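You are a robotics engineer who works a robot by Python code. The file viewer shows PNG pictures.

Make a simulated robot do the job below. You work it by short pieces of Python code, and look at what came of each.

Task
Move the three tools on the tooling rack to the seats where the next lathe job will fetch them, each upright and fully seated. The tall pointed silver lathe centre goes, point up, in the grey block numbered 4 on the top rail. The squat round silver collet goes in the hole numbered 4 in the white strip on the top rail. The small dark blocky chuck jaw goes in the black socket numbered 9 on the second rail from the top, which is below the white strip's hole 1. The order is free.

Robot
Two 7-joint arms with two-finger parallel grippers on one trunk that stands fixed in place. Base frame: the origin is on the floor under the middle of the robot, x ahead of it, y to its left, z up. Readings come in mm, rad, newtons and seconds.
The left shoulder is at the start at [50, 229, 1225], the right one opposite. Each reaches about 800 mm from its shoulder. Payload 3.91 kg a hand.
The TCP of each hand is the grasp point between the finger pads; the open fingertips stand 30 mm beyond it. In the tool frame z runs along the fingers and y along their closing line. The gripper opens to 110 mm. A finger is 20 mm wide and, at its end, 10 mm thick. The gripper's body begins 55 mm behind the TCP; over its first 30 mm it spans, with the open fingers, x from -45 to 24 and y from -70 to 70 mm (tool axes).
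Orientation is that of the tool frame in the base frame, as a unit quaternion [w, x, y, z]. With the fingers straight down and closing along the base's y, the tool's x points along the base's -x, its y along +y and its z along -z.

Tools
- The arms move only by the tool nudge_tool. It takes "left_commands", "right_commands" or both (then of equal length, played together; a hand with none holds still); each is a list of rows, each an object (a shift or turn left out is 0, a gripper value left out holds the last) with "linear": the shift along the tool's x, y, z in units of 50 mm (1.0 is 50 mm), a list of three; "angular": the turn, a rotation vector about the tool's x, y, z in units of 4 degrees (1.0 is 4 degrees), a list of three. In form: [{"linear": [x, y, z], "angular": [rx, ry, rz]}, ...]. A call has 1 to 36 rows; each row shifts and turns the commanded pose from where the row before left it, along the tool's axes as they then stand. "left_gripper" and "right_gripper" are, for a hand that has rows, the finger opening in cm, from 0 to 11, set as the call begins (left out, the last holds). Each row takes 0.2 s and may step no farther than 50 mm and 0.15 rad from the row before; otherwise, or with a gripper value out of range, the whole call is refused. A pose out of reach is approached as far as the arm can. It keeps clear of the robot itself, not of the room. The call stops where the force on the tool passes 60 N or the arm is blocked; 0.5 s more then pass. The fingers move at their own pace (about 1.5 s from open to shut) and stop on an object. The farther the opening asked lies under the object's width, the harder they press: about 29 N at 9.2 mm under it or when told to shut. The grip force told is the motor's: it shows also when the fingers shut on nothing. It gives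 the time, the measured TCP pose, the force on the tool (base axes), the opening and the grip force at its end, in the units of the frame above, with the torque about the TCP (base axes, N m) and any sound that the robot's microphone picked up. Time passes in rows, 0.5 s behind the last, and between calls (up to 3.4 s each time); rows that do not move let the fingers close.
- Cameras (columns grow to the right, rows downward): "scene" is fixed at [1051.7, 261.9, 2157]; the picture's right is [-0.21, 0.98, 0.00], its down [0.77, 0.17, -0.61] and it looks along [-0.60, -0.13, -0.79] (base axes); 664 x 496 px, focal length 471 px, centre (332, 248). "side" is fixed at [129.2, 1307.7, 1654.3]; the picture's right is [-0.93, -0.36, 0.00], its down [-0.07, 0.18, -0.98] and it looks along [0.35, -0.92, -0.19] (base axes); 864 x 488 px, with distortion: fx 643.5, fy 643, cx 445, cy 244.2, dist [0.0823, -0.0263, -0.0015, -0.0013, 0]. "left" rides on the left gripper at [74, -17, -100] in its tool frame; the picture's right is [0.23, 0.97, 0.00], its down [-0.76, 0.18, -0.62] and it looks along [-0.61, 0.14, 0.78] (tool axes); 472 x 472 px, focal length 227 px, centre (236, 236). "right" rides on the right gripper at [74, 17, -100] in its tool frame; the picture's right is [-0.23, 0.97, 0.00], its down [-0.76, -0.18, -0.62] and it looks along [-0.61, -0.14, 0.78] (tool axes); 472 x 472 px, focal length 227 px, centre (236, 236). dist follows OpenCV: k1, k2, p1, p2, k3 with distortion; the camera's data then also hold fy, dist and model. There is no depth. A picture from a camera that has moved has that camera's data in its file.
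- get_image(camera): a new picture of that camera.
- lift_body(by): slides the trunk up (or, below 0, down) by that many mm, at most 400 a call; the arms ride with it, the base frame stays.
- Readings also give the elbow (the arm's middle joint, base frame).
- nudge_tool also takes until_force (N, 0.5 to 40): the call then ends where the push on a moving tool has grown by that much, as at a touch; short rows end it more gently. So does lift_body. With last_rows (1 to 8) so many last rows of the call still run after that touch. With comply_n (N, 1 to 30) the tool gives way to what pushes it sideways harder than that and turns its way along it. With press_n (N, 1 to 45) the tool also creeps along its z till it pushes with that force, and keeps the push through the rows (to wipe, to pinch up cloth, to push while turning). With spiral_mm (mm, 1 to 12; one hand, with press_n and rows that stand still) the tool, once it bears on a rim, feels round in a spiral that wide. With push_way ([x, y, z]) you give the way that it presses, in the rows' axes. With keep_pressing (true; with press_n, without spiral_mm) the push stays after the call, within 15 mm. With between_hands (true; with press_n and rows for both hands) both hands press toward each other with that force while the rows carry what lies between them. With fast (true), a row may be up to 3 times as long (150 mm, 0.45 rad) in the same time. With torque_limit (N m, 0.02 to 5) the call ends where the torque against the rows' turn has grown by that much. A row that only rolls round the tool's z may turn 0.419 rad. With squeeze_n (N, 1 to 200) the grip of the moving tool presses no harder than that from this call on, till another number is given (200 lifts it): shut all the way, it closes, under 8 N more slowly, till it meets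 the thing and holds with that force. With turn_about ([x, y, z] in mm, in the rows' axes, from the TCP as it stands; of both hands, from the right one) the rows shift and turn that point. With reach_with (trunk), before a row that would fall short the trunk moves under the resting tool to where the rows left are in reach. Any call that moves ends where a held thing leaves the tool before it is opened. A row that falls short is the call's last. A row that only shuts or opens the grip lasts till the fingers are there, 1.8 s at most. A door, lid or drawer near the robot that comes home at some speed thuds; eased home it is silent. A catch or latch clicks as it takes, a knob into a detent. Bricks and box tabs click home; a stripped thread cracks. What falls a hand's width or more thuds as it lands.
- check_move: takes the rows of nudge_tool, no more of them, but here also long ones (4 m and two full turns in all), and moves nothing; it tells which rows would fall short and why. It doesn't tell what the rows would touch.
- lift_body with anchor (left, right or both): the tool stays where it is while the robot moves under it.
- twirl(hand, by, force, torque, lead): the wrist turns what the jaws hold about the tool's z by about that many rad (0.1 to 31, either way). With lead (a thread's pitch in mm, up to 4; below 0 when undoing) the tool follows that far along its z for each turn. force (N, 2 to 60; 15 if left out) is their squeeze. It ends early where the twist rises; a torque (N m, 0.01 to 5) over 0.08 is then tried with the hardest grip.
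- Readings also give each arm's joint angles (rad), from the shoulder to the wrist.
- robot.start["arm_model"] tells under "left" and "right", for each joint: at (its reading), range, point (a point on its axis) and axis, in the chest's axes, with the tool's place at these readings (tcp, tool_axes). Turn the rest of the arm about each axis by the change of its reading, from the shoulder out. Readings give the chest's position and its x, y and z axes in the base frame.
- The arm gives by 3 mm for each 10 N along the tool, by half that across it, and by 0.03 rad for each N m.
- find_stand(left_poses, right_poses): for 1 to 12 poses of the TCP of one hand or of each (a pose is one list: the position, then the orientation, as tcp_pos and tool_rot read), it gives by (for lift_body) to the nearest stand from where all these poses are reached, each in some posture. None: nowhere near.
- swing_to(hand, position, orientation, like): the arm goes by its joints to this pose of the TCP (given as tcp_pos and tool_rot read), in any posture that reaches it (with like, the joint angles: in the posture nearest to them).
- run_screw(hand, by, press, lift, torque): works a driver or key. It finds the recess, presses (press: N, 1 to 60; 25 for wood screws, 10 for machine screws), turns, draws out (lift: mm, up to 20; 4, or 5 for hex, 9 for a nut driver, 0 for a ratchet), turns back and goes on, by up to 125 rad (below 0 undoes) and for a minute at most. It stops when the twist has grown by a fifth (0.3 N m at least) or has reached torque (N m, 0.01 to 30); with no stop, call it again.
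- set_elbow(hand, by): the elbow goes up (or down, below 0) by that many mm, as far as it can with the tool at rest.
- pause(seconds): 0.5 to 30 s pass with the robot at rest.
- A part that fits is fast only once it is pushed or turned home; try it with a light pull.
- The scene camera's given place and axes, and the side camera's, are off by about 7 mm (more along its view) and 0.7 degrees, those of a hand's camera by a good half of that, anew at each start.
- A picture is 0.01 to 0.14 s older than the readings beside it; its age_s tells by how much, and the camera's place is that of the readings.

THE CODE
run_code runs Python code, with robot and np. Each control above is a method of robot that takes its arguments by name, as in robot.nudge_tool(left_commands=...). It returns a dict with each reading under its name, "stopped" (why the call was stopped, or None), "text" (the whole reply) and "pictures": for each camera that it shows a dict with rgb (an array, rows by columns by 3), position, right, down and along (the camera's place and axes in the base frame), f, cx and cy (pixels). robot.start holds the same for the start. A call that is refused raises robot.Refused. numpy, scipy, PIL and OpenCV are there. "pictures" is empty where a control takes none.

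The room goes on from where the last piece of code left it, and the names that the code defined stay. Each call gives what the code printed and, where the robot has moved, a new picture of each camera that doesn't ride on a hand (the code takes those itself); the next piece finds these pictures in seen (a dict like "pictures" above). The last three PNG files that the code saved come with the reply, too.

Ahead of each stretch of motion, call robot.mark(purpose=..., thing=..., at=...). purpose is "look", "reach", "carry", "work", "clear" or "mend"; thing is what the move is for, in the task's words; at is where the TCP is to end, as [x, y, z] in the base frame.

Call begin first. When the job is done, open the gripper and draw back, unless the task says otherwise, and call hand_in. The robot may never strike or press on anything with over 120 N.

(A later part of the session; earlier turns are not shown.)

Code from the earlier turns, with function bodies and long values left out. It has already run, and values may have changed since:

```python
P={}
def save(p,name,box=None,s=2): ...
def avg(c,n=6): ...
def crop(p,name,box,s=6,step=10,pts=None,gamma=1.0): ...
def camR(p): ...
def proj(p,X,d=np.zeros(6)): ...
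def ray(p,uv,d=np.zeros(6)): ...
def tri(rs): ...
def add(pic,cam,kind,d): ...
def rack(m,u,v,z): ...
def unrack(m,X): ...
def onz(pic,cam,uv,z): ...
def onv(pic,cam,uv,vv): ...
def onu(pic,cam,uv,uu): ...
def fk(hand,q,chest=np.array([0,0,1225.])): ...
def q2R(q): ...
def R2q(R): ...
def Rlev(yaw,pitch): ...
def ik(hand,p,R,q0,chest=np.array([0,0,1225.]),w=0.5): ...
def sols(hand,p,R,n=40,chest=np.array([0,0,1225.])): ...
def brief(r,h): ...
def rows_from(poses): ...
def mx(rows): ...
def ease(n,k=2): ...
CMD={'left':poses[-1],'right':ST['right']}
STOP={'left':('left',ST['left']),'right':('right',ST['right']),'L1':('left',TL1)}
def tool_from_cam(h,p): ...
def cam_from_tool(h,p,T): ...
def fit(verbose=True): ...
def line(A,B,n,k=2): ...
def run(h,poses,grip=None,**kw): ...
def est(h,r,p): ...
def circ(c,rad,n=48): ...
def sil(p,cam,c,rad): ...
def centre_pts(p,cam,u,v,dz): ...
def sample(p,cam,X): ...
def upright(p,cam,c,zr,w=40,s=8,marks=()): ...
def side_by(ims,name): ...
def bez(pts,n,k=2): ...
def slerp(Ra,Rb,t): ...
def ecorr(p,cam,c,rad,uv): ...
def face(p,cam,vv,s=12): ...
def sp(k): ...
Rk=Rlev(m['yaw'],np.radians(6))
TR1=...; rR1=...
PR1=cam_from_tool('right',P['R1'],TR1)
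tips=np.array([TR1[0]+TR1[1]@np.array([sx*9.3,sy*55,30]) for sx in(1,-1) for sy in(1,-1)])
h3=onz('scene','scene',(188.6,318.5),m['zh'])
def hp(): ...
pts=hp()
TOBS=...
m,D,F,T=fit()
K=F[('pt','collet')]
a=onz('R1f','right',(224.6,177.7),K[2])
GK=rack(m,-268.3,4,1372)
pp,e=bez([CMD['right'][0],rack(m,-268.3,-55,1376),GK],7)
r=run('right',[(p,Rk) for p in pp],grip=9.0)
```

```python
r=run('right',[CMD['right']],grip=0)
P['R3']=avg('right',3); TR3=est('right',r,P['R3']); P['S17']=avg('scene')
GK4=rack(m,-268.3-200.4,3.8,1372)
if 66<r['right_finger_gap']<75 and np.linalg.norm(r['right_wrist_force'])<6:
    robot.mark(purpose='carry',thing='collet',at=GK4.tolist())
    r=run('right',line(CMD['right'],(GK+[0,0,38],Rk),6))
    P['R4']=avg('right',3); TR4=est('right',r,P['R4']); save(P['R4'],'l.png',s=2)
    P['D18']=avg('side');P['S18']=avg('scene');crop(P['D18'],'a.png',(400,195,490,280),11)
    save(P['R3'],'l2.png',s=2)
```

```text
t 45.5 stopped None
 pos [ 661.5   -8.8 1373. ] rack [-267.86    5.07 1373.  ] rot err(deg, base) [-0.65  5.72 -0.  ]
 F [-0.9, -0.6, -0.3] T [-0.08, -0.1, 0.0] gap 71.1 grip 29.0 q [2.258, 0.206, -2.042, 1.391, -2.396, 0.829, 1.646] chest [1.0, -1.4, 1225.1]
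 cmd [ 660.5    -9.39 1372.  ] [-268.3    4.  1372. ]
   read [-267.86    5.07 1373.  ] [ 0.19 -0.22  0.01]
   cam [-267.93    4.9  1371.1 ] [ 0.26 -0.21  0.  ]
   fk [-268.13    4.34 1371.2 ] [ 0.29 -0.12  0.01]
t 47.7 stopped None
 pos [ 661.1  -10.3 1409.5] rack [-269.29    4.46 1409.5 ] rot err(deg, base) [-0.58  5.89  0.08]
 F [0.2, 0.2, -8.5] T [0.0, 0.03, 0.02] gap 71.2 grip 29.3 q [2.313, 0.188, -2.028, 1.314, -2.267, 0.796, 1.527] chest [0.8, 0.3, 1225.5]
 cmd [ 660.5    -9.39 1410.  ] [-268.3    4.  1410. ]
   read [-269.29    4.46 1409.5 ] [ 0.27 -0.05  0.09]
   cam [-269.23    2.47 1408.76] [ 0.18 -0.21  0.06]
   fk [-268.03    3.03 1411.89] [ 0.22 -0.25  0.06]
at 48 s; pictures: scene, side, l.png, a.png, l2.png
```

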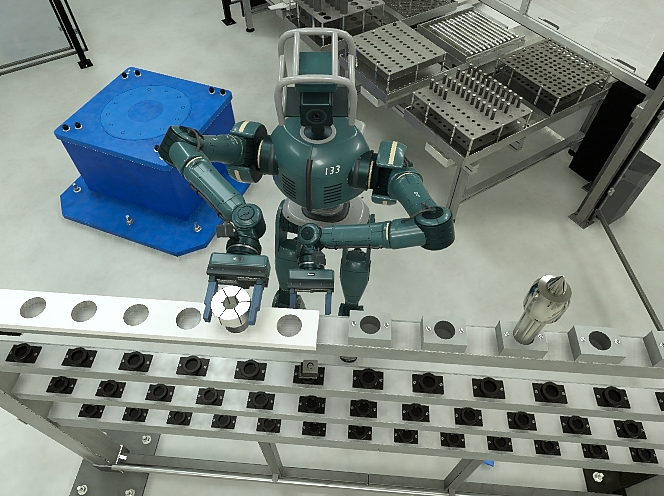

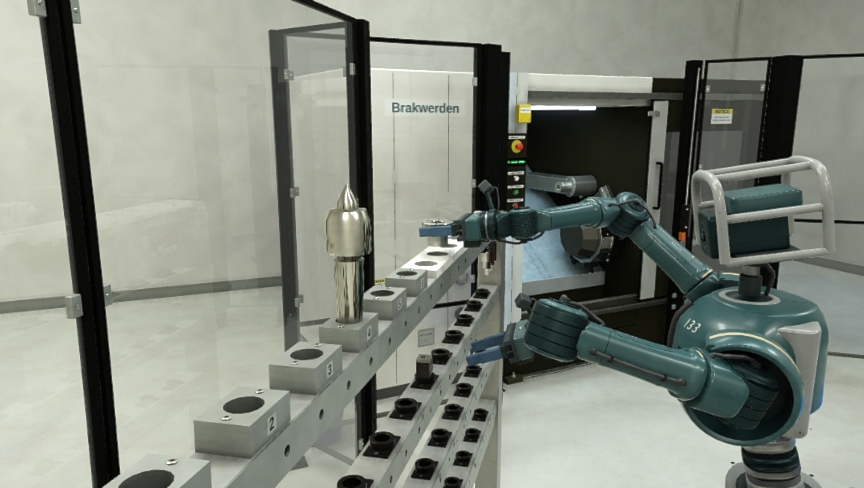

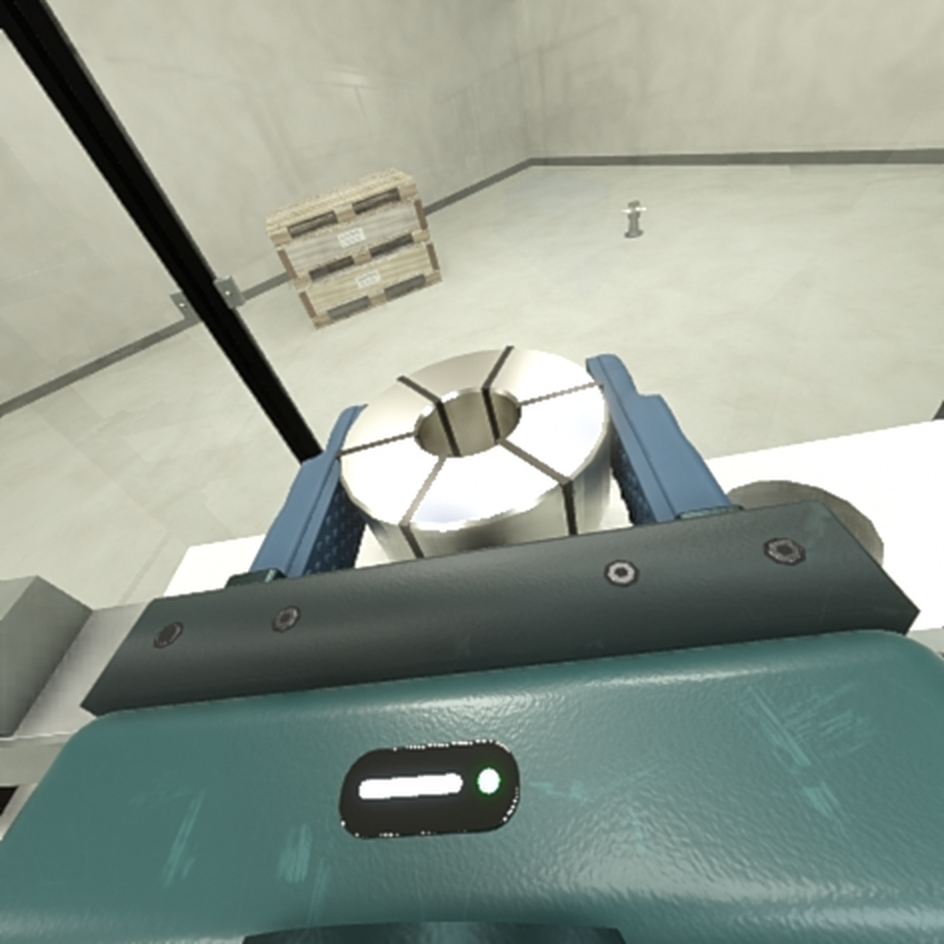

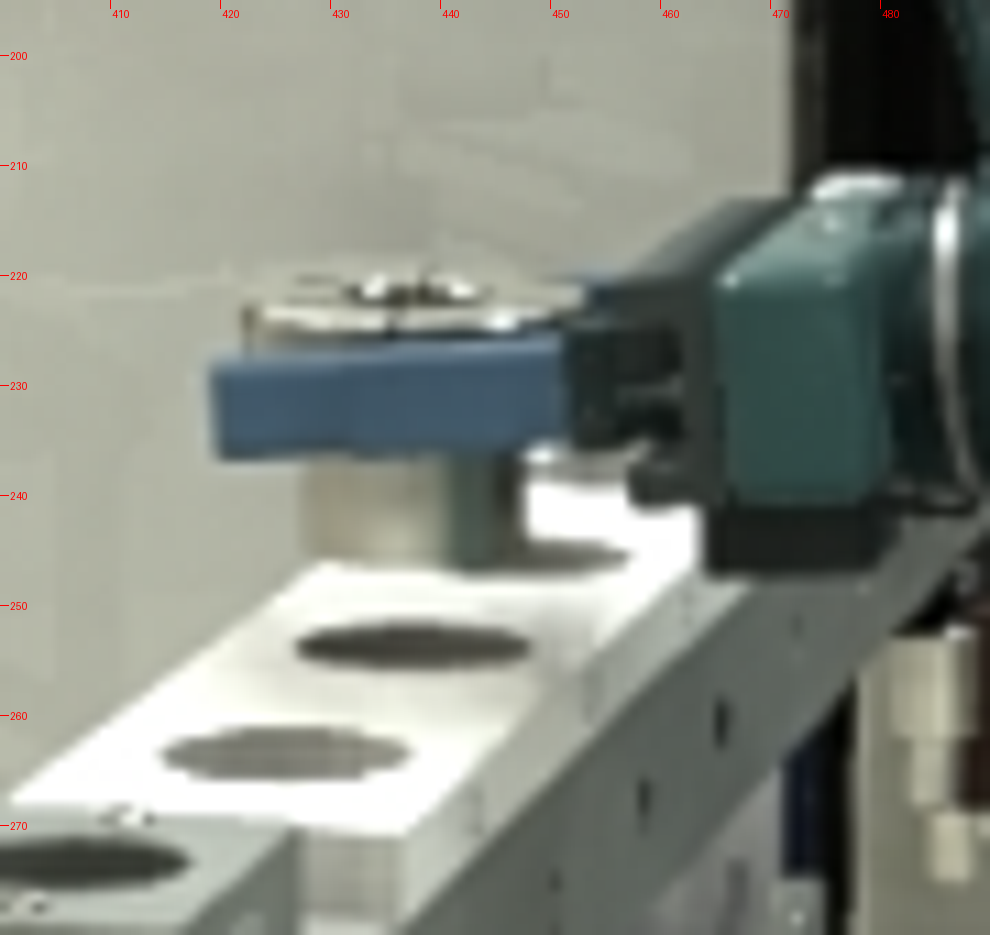

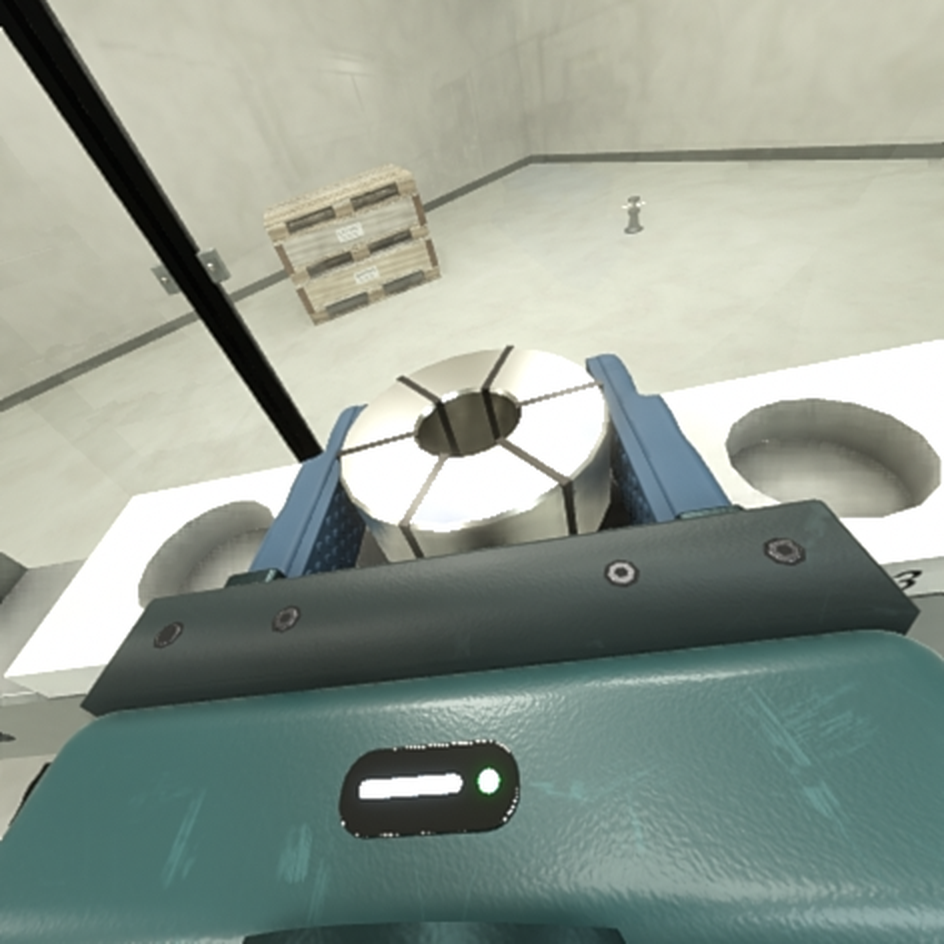

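```python
A=CMD['right']; B=(rack(m,-468.0,4.2,1372+24),Rk); n=10
poses=[(np.array([p[0],p[1],A[0][2]+(B[0][2]-A[0][2])*((i+1)/n)**4]),R) for i,(p,R) in enumerate(line(A,B,n,2))]
r=run('right',poses)
P['R5']=avg('right',4); TR5=est('right',r,P['R5']); PR5=cam_from_tool('right',P['R5'],TR5); PR3=cam_from_tool('right',P['R3'],TR3)
hs=np.vstack([circ(rack(m,*F[('hole',k)]),24.3,36) for k in(1,3,4,5)])
crop(P['R5'],'l.png',(0,160,472,360),3,step=20,pts=proj(PR5,hs[36:],D['right']))
crop(P['R3'],'l2.png',(0,160,472,360),3,step=20,pts=proj(PR3,hs[:72],D['right']))
P['D19']=avg('side');P['S19']=avg('scene')
H4=rack(m,*F[('hole',4)])
mk=[(23.2,z) for z in np.linspace(1357,1380,6)]+[(35.6,z) for z in (1385,1395,1405)]+[(24.3,1350.5),(0,1409)]
side_by([upright(P['D19'],'side',H4,(1320,1440),w=45,s=7,marks=mk),upright(P['S19'],'scene',H4,(1320,1440),w=45,s=7,marks=mk)],'a.png')
```

```text
t 50.1 stopped None
 pos [ 689.6 -208.2 1395.8] rack [-469.23    5.   1395.8 ] rot err(deg, base) [-0.57  5.73 -0.08]
 F [0.2, -0.2, -8.5] T [0.01, -0.03, 0.03] gap 71.2 grip 29.0 q [2.327, 0.621, -2.145, 1.415, -2.283, 0.499, 1.328] chest [1.0, -0.1, 1225.0]
 cmd [ 688.63 -207.1  1396.  ] [-468.     4.2 1396. ]
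   read [-469.23    5.   1395.8 ] [ 0.27 -0.21 -0.07]
   cam [-469.61    4.52 1397.85] [ 0.22 -0.25  0.07]
   fk [-468.19    3.4  1397.88] [ 0.18 -0.21  0.07]
at 50 s; pictures: scene, side, l.png, l2.png, a.png
```

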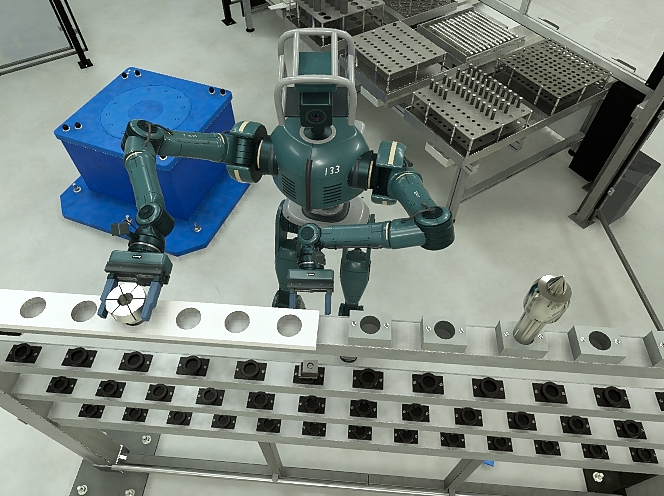

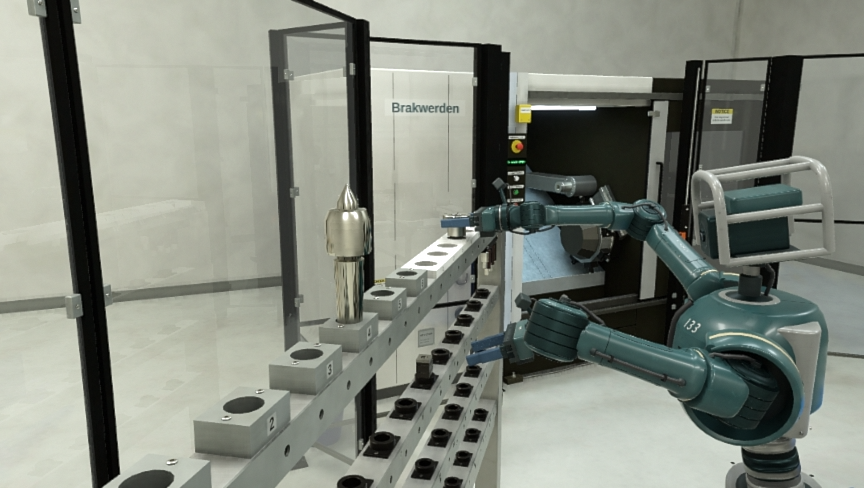

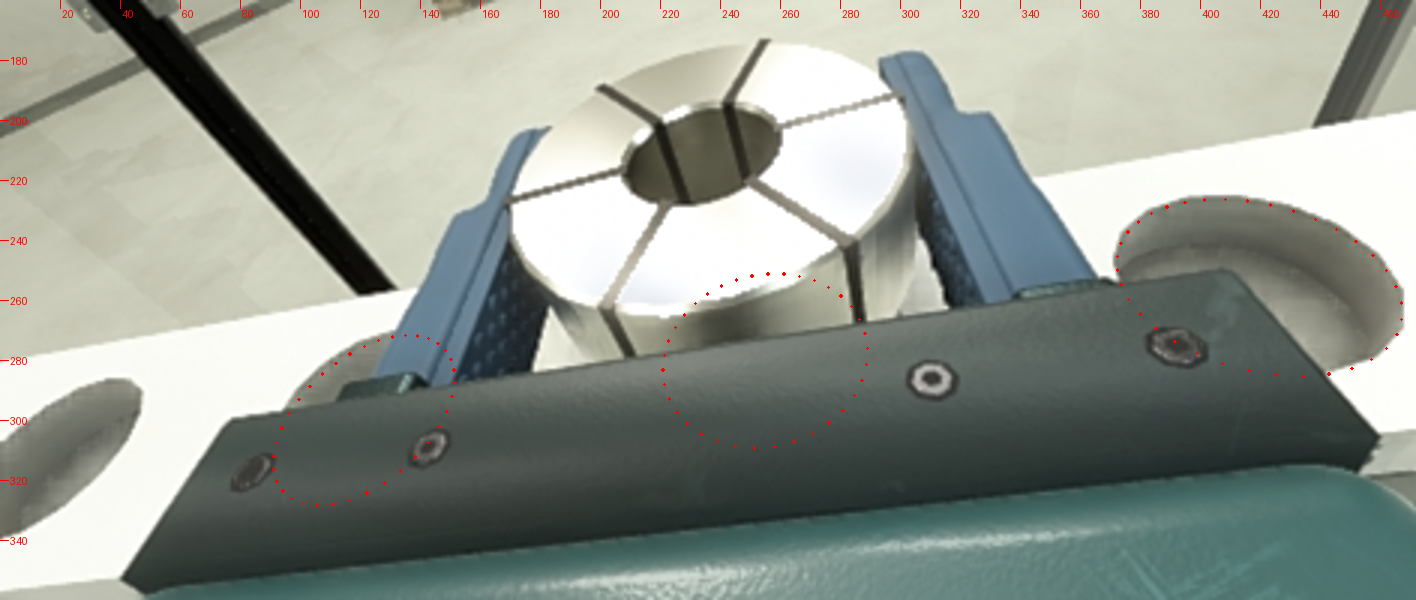

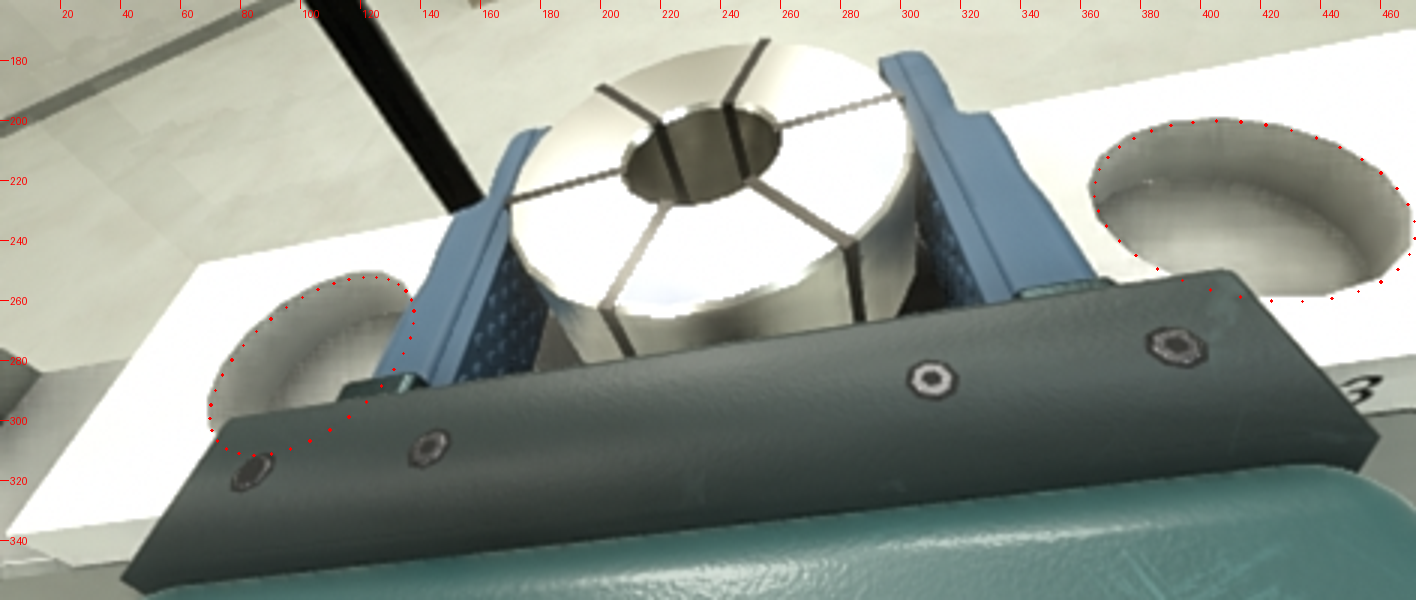

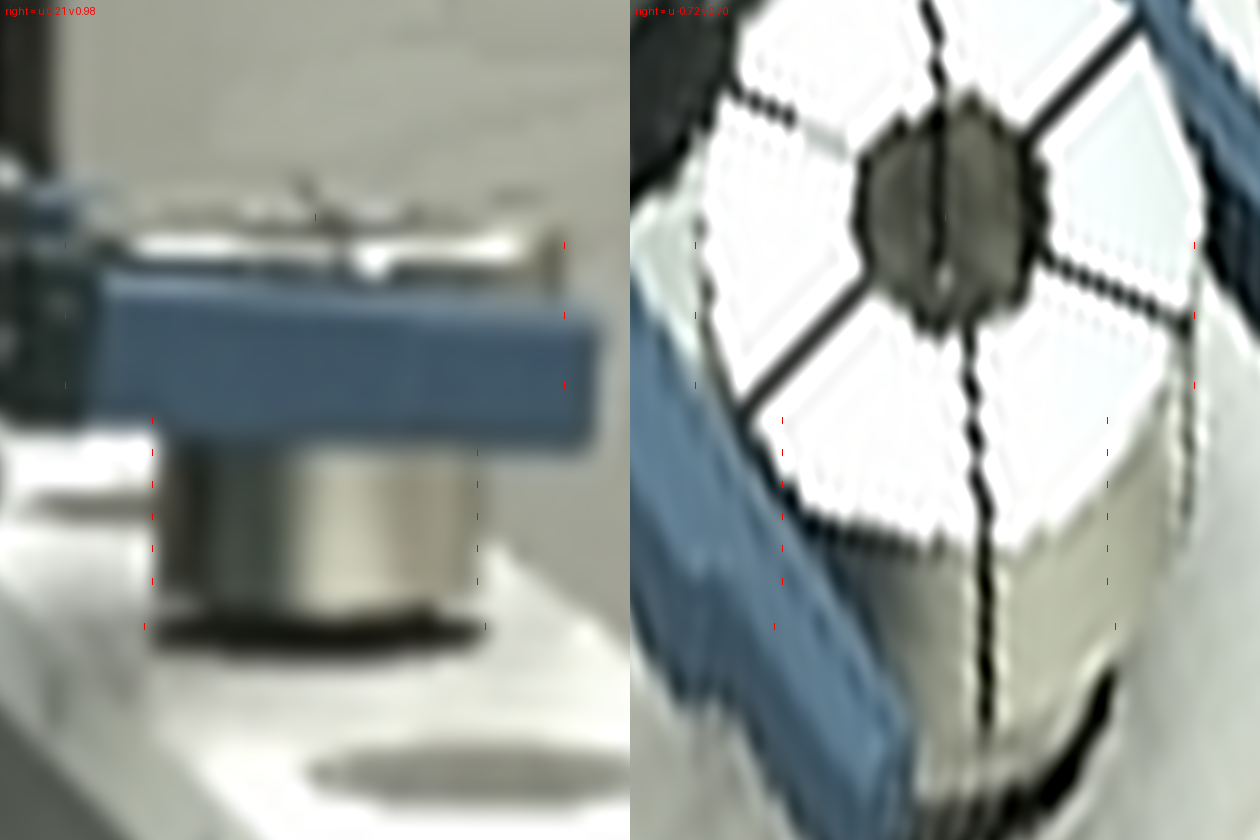

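```python
u,v=-467.2,3.9
poses=[(rack(m,u,v,z),Rk) for z in [1394.5,1392,1389,1385.5,1382,1378.5,1375.5,1373,1371,1369,1367,1365.5]]
r=run('right',poses,until_force=13)
P['R6']=avg('right',3); TR6=est('right',r,P['R6']); crop(P['R6'],'l.png',(0,160,472,360),3,step=20)
P['D20']=avg('side');crop(P['D20'],'a.png',(410,190,500,270),10)
```

```text
t 51.9 stopped stopped in row 7 (right hand): the force on the tool changed by as much as was asked; the commanded pose now lies on the row's line, as far along as the tool got
 pos [ 688.1 -206.2 1388.2] rack [-467.04    3.8  1388.2 ] rot err(deg, base) [-0.38  5.42 -0.08]
 F [-0.4, -0.1, -4.3] T [0.11, 0.02, 0.02] gap 71.2 grip 29.0 q [2.293, 0.637, -2.112, 1.435, -2.347, 0.52, 1.365] chest [-0.4, 0.2, 1223.9]
 cmd [ 688.23 -206.35 1365.5 ] [-467.2    3.9 1365.5]
  ["stopped in row 7 (right hand): the force on the tool changed by as much as was asked; the commanded pose now lies on the row's line, as far along as the tool got"]
   read [-467.04    3.8  1388.2 ] [ 0.45 -0.52 -0.08]
   cam [-467.83    3.9  1387.27] [ 0.51 -0.68 -0.15]
   fk [-467.21    3.86 1387.94] [ 0.52 -0.51 -0.09]
at 52 s; pictures: scene, side, l.png, a.png
```

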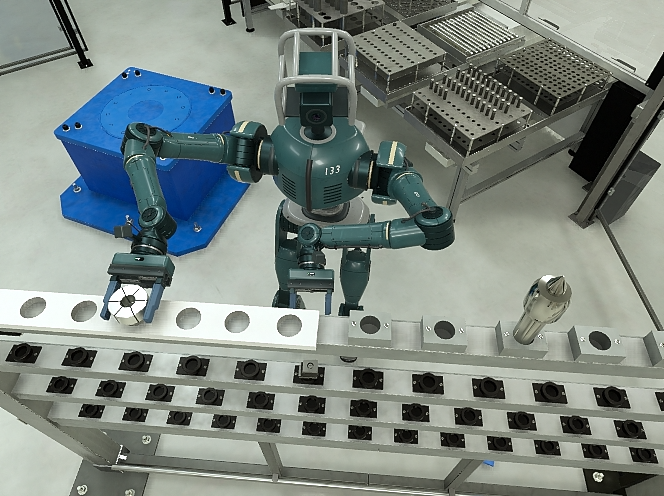

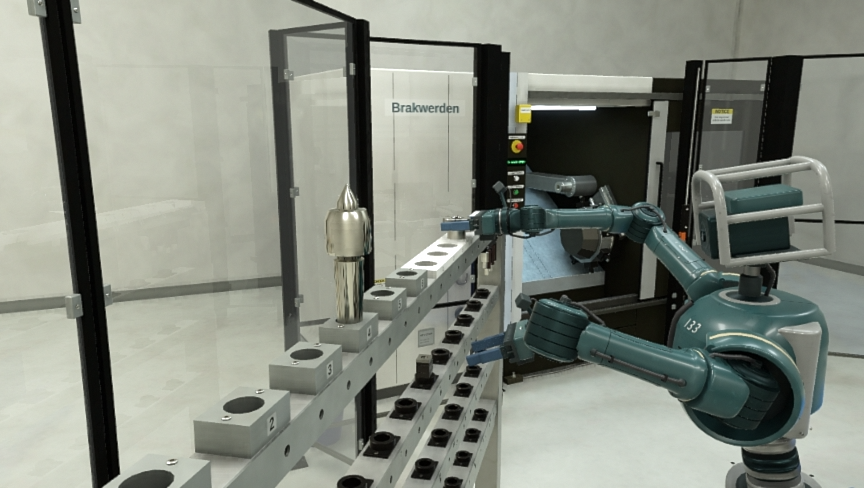

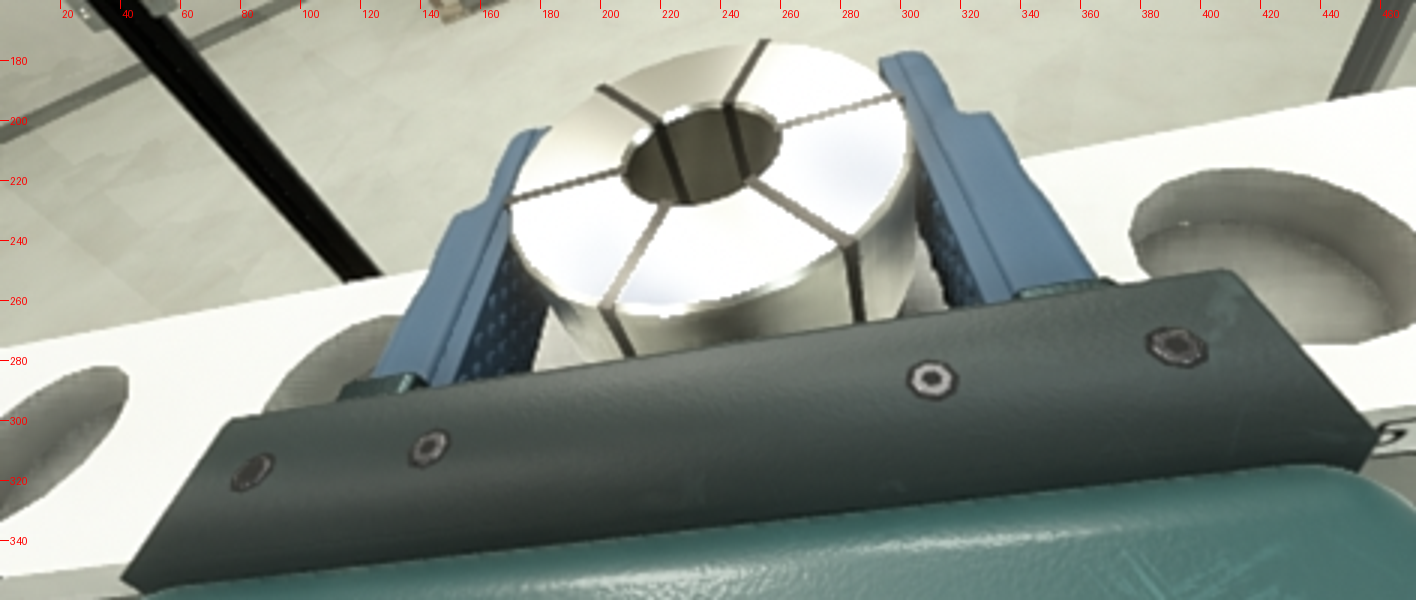

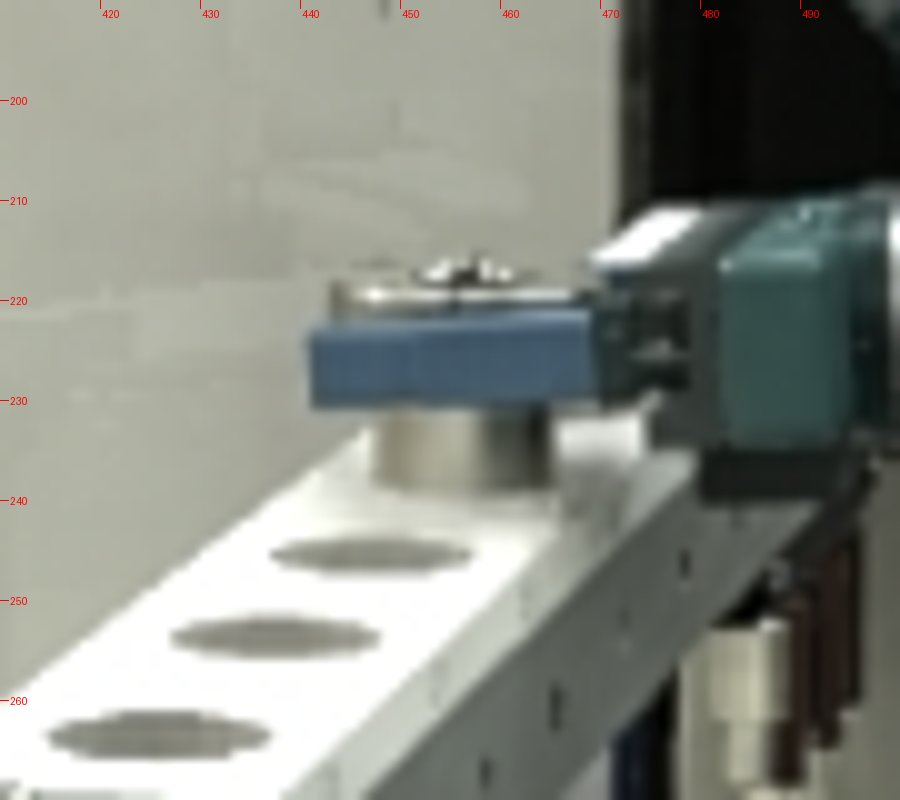

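```python
CMD['right']=(rack(m,u,v,1387.8),Rk)
u,v=-468.3,4.4
poses=[(rack(m,u,v,z),Rk) for z in [1388.6,1387.5,1385.5,1383,1380,1377,1374.5,1372,1370,1368,1366,1364.5]]
r=run('right',poses,until_force=10)
P['R7']=avg('right',3); TR7=est('right',r,P['R7']); crop(P['R7'],'l.png',(0,160,472,360),3,step=20)
P['D21']=avg('side');crop(P['D21'],'a.png',(410,190,500,270),10)
```

```text
t 54.9 stopped stopped in row 12 (right hand): the force on the tool changed by as much as was asked; the commanded pose now lies on the row's line, as far along as the tool got
 pos [ 688.8 -208.5 1372.6] rack [-469.41    4.17 1372.6 ] rot err(deg, base) [-0.81  5.71 -0.16]
 F [-0.7, 0.0, -4.4] T [0.05, -0.06, 0.0] gap 71.2 grip 28.6 q [2.253, 0.658, -2.086, 1.461, -2.407, 0.539, 1.384] chest [-0.4, -0.0, 1223.9]
 cmd [ 688.87 -207.36 1364.5 ] [-468.3    4.4 1364.5]
  ["stopped in row 12 (right hand): the force on the tool changed by as much as was asked; the commanded pose now lies on the row's line, as far along as the tool got"]
   read [-469.41    4.17 1372.6 ] [ 0.02 -0.23 -0.14]
   cam [-467.77    4.27 1371.21] [ 0.05 -0.35 -0.23]
   fk [-468.44    4.26 1371.76] [-0.07 -0.27 -0.18]
at 55 s; pictures: scene, side, l.png, a.png
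```

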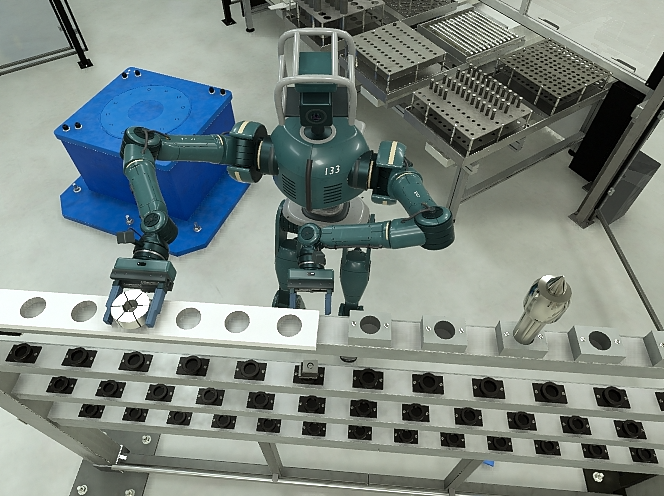

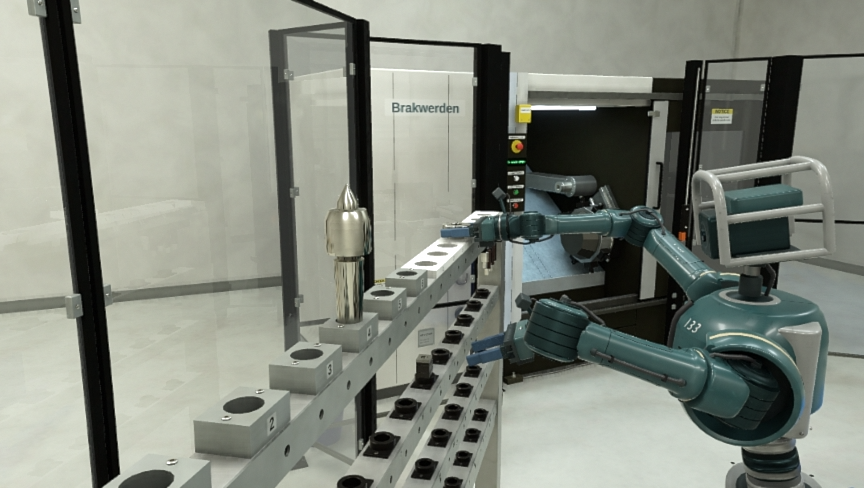

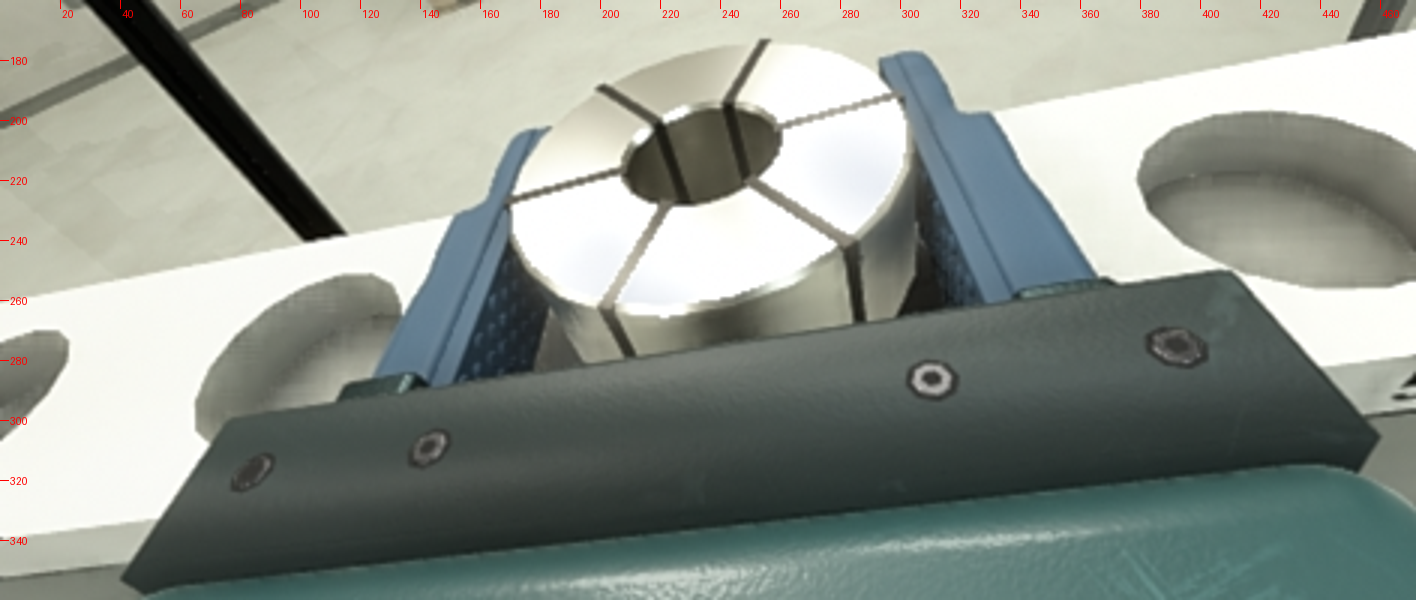

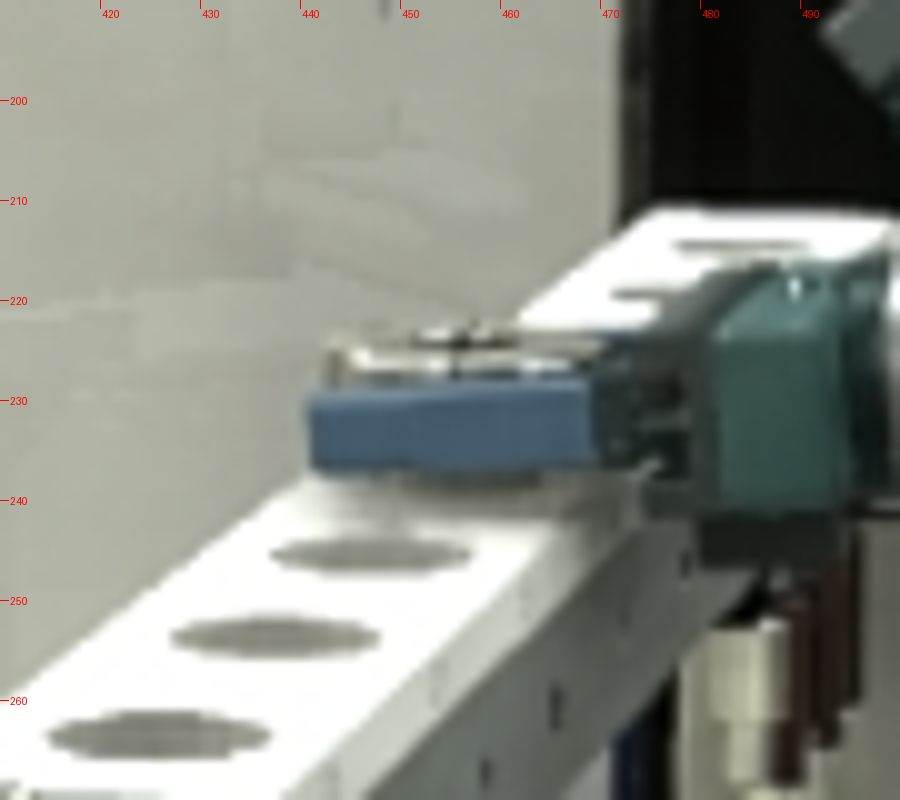

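```python
CMD['right']=(rack(m,u,v,1371.8),Rk)
out=rack(m,-468.3,-120,1400)
robot.mark(purpose='clear',thing='collet',at=out.tolist())
r=run('right',[CMD['right']],grip=9.8)
if r['right_finger_gap']>90:
    r=run('right',line(CMD['right'],(out,Rk),6))
    P['R8']=avg('right'); TR8=est('right',r,P['R8']); PR8=cam_from_tool('right',P['R8'],TR8)
    h=F[('hole',4)]
    crop(P['R8'],'l.png',(100,100,400,260),4.5,step=20,pts=proj(PR8,np.vstack([circ(rack(m,h[0],h[1],1385.25),35.6,36),hs[36:72],hs[108:]]),D['right']))
    P['D22']=avg('side');P['S22']=avg('scene')
    G6=rack(m,*F[('blk',6)]);G4=rack(m,*F[('blk',4)])
    mk=[(17.9+(z-1335)*3.3/120,z) for z in np.linspace(1370,1455,10)]+[(32,1467),(32,1505),(0,1561.8),(25,1525)]
    side_by([upright(P['side'],'side',G6,(1350,1575),s=4,marks=mk),upright(P['D22'],'side',G4,(1350,1575),s=4,marks=mk),upright(P['scene'],'scene',G6,(1350,1575),s=4,marks=mk),upright(P['S22'],'scene',G4,(1350,1575),s=4,marks=mk)],'a.png')
    save(P['S22'],'s.png',(0,230,664,440),2.2)
```

```text
t 56.8 stopped None
 pos [ 690.2 -207.  1372.7] rack [-468.12    5.76 1372.7 ] rot err(deg, base) [-0.81  5.71 -0.33]
 F [-0.3, 0.7, -0.5] T [-0.01, 0.01, -0.01] gap 98.2 grip 0.1 q [2.251, 0.654, -2.086, 1.456, -2.405, 0.538, 1.382] chest [-0.7, 0.3, 1224.1]
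 cmd [ 688.87 -207.36 1371.8 ] [-468.3    4.4 1371.8]
t 58.5 stopped None
 pos [ 565.  -224.5 1399.1] rack [-467.94 -120.65 1399.1 ] rot err(deg, base) [-0.82  5.87 -0.16]
 F [0.1, -0.3, 0.2] T [0.0, 0.02, 0.0] gap 98.2 grip 0.1 q [2.517, 0.932, -2.089, 1.922, -2.311, 0.759, 1.325] chest [-0.6, 0.5, 1224.0]
 cmd [ 565.7  -224.76 1400.  ] [-468.3 -120.  1400. ]
   read [-467.94 -120.65 1399.1 ] [ 0.01 -0.07 -0.14]
   cam [-469.06 -120.35 1400.3 ] [ 0.01 -0.35 -0.19]
   fk [-467.96 -119.9  1400.07] [-0.07 -0.28 -0.15]
at 58 s; pictures: scene, side, l.png, a.png, s.png
```

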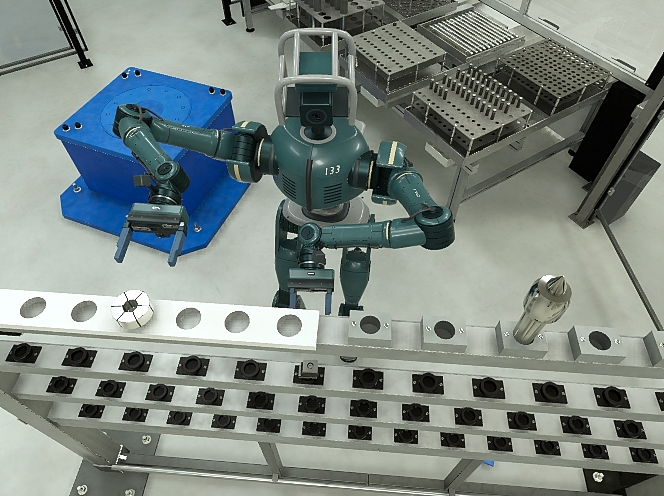

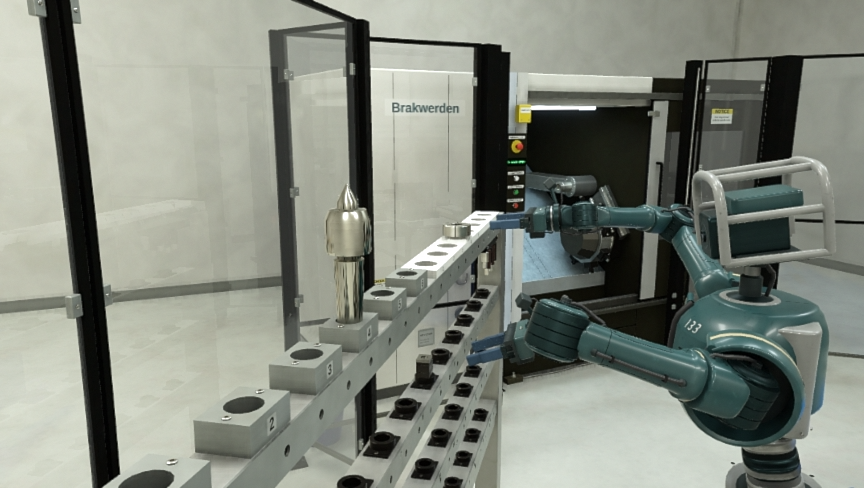

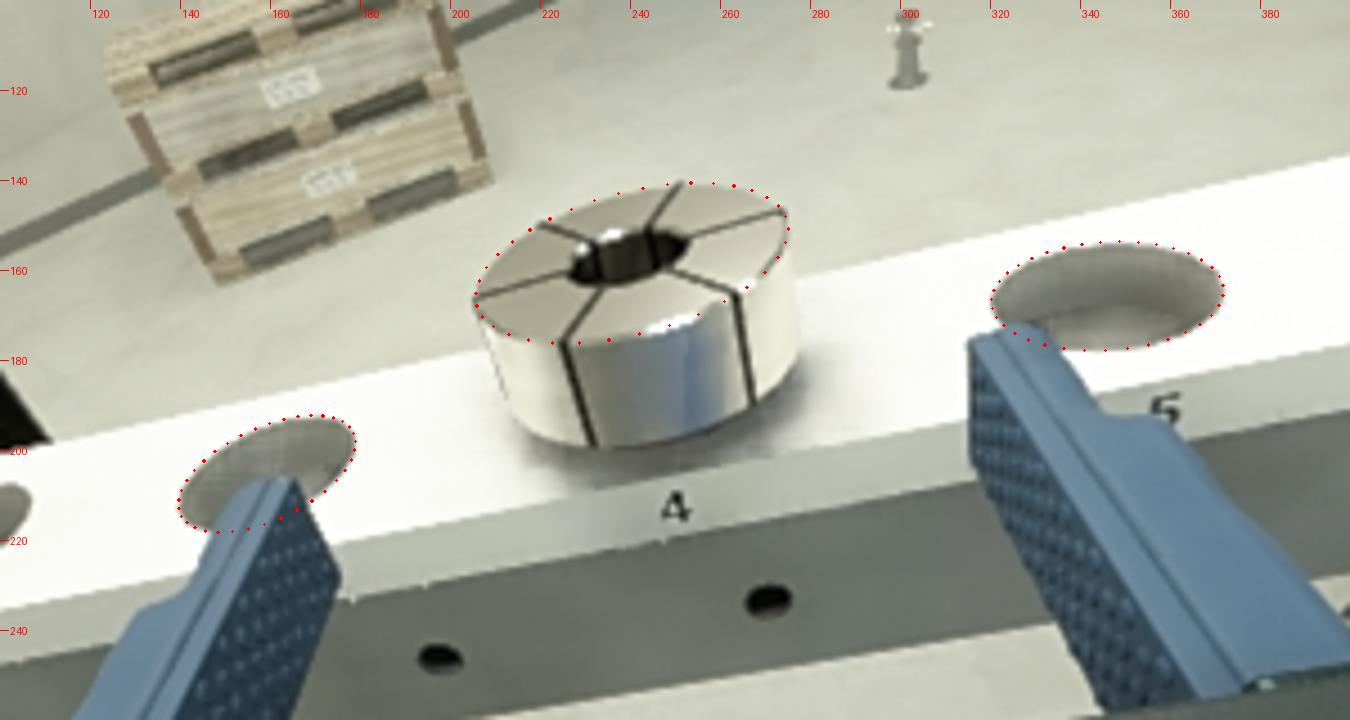

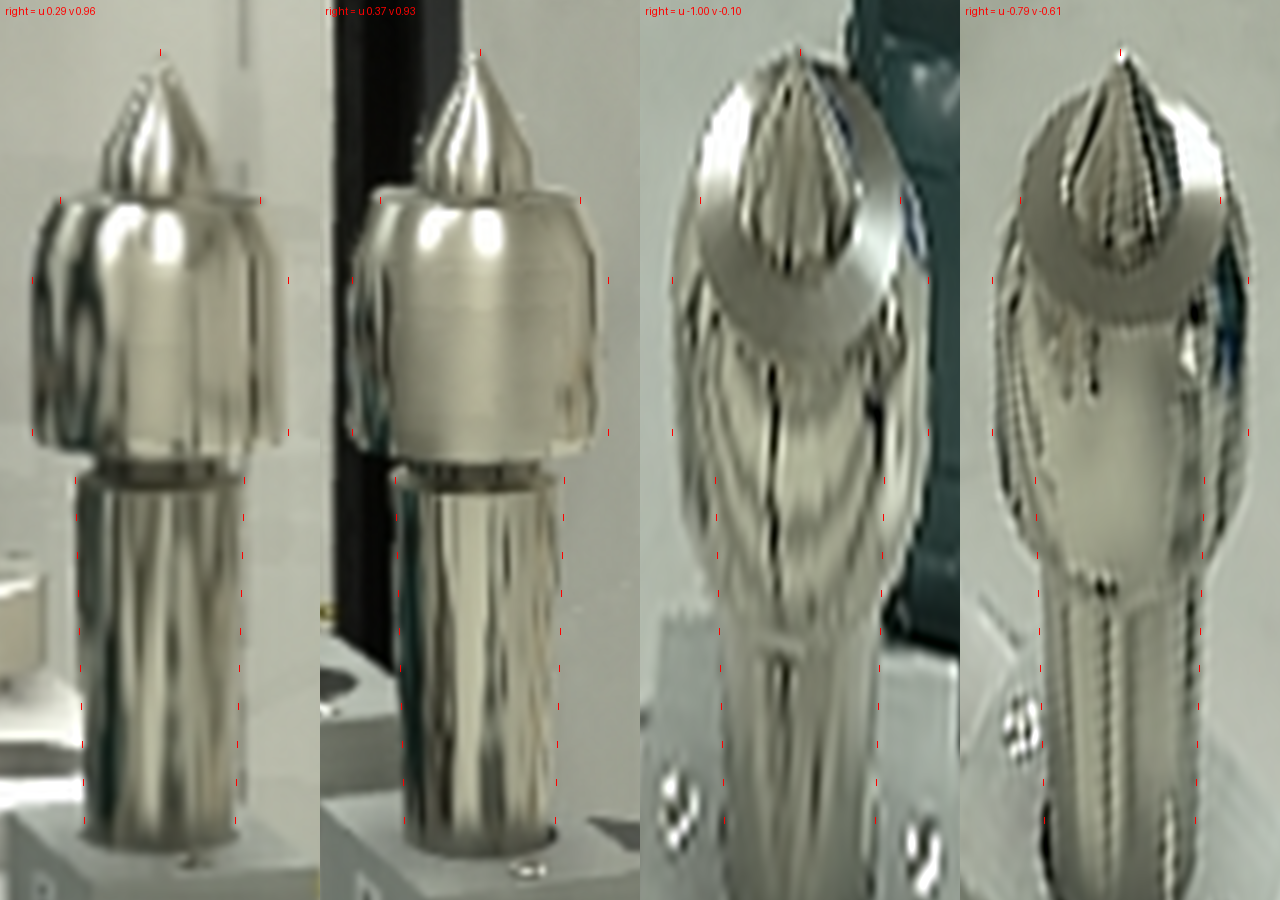

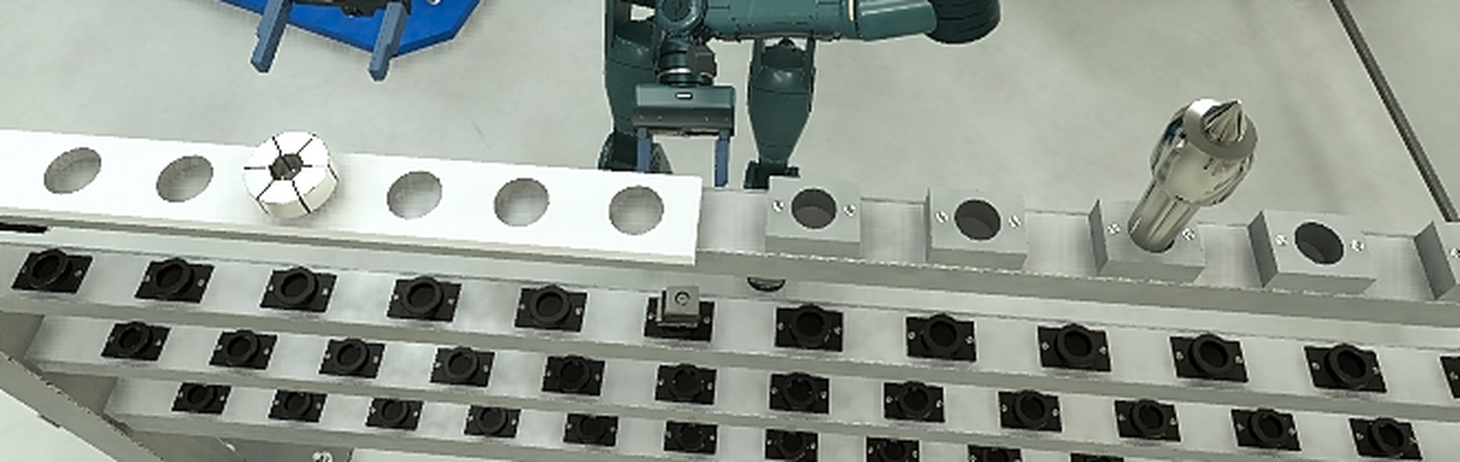

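Request:
hand_in()

```text
Handed in.
```

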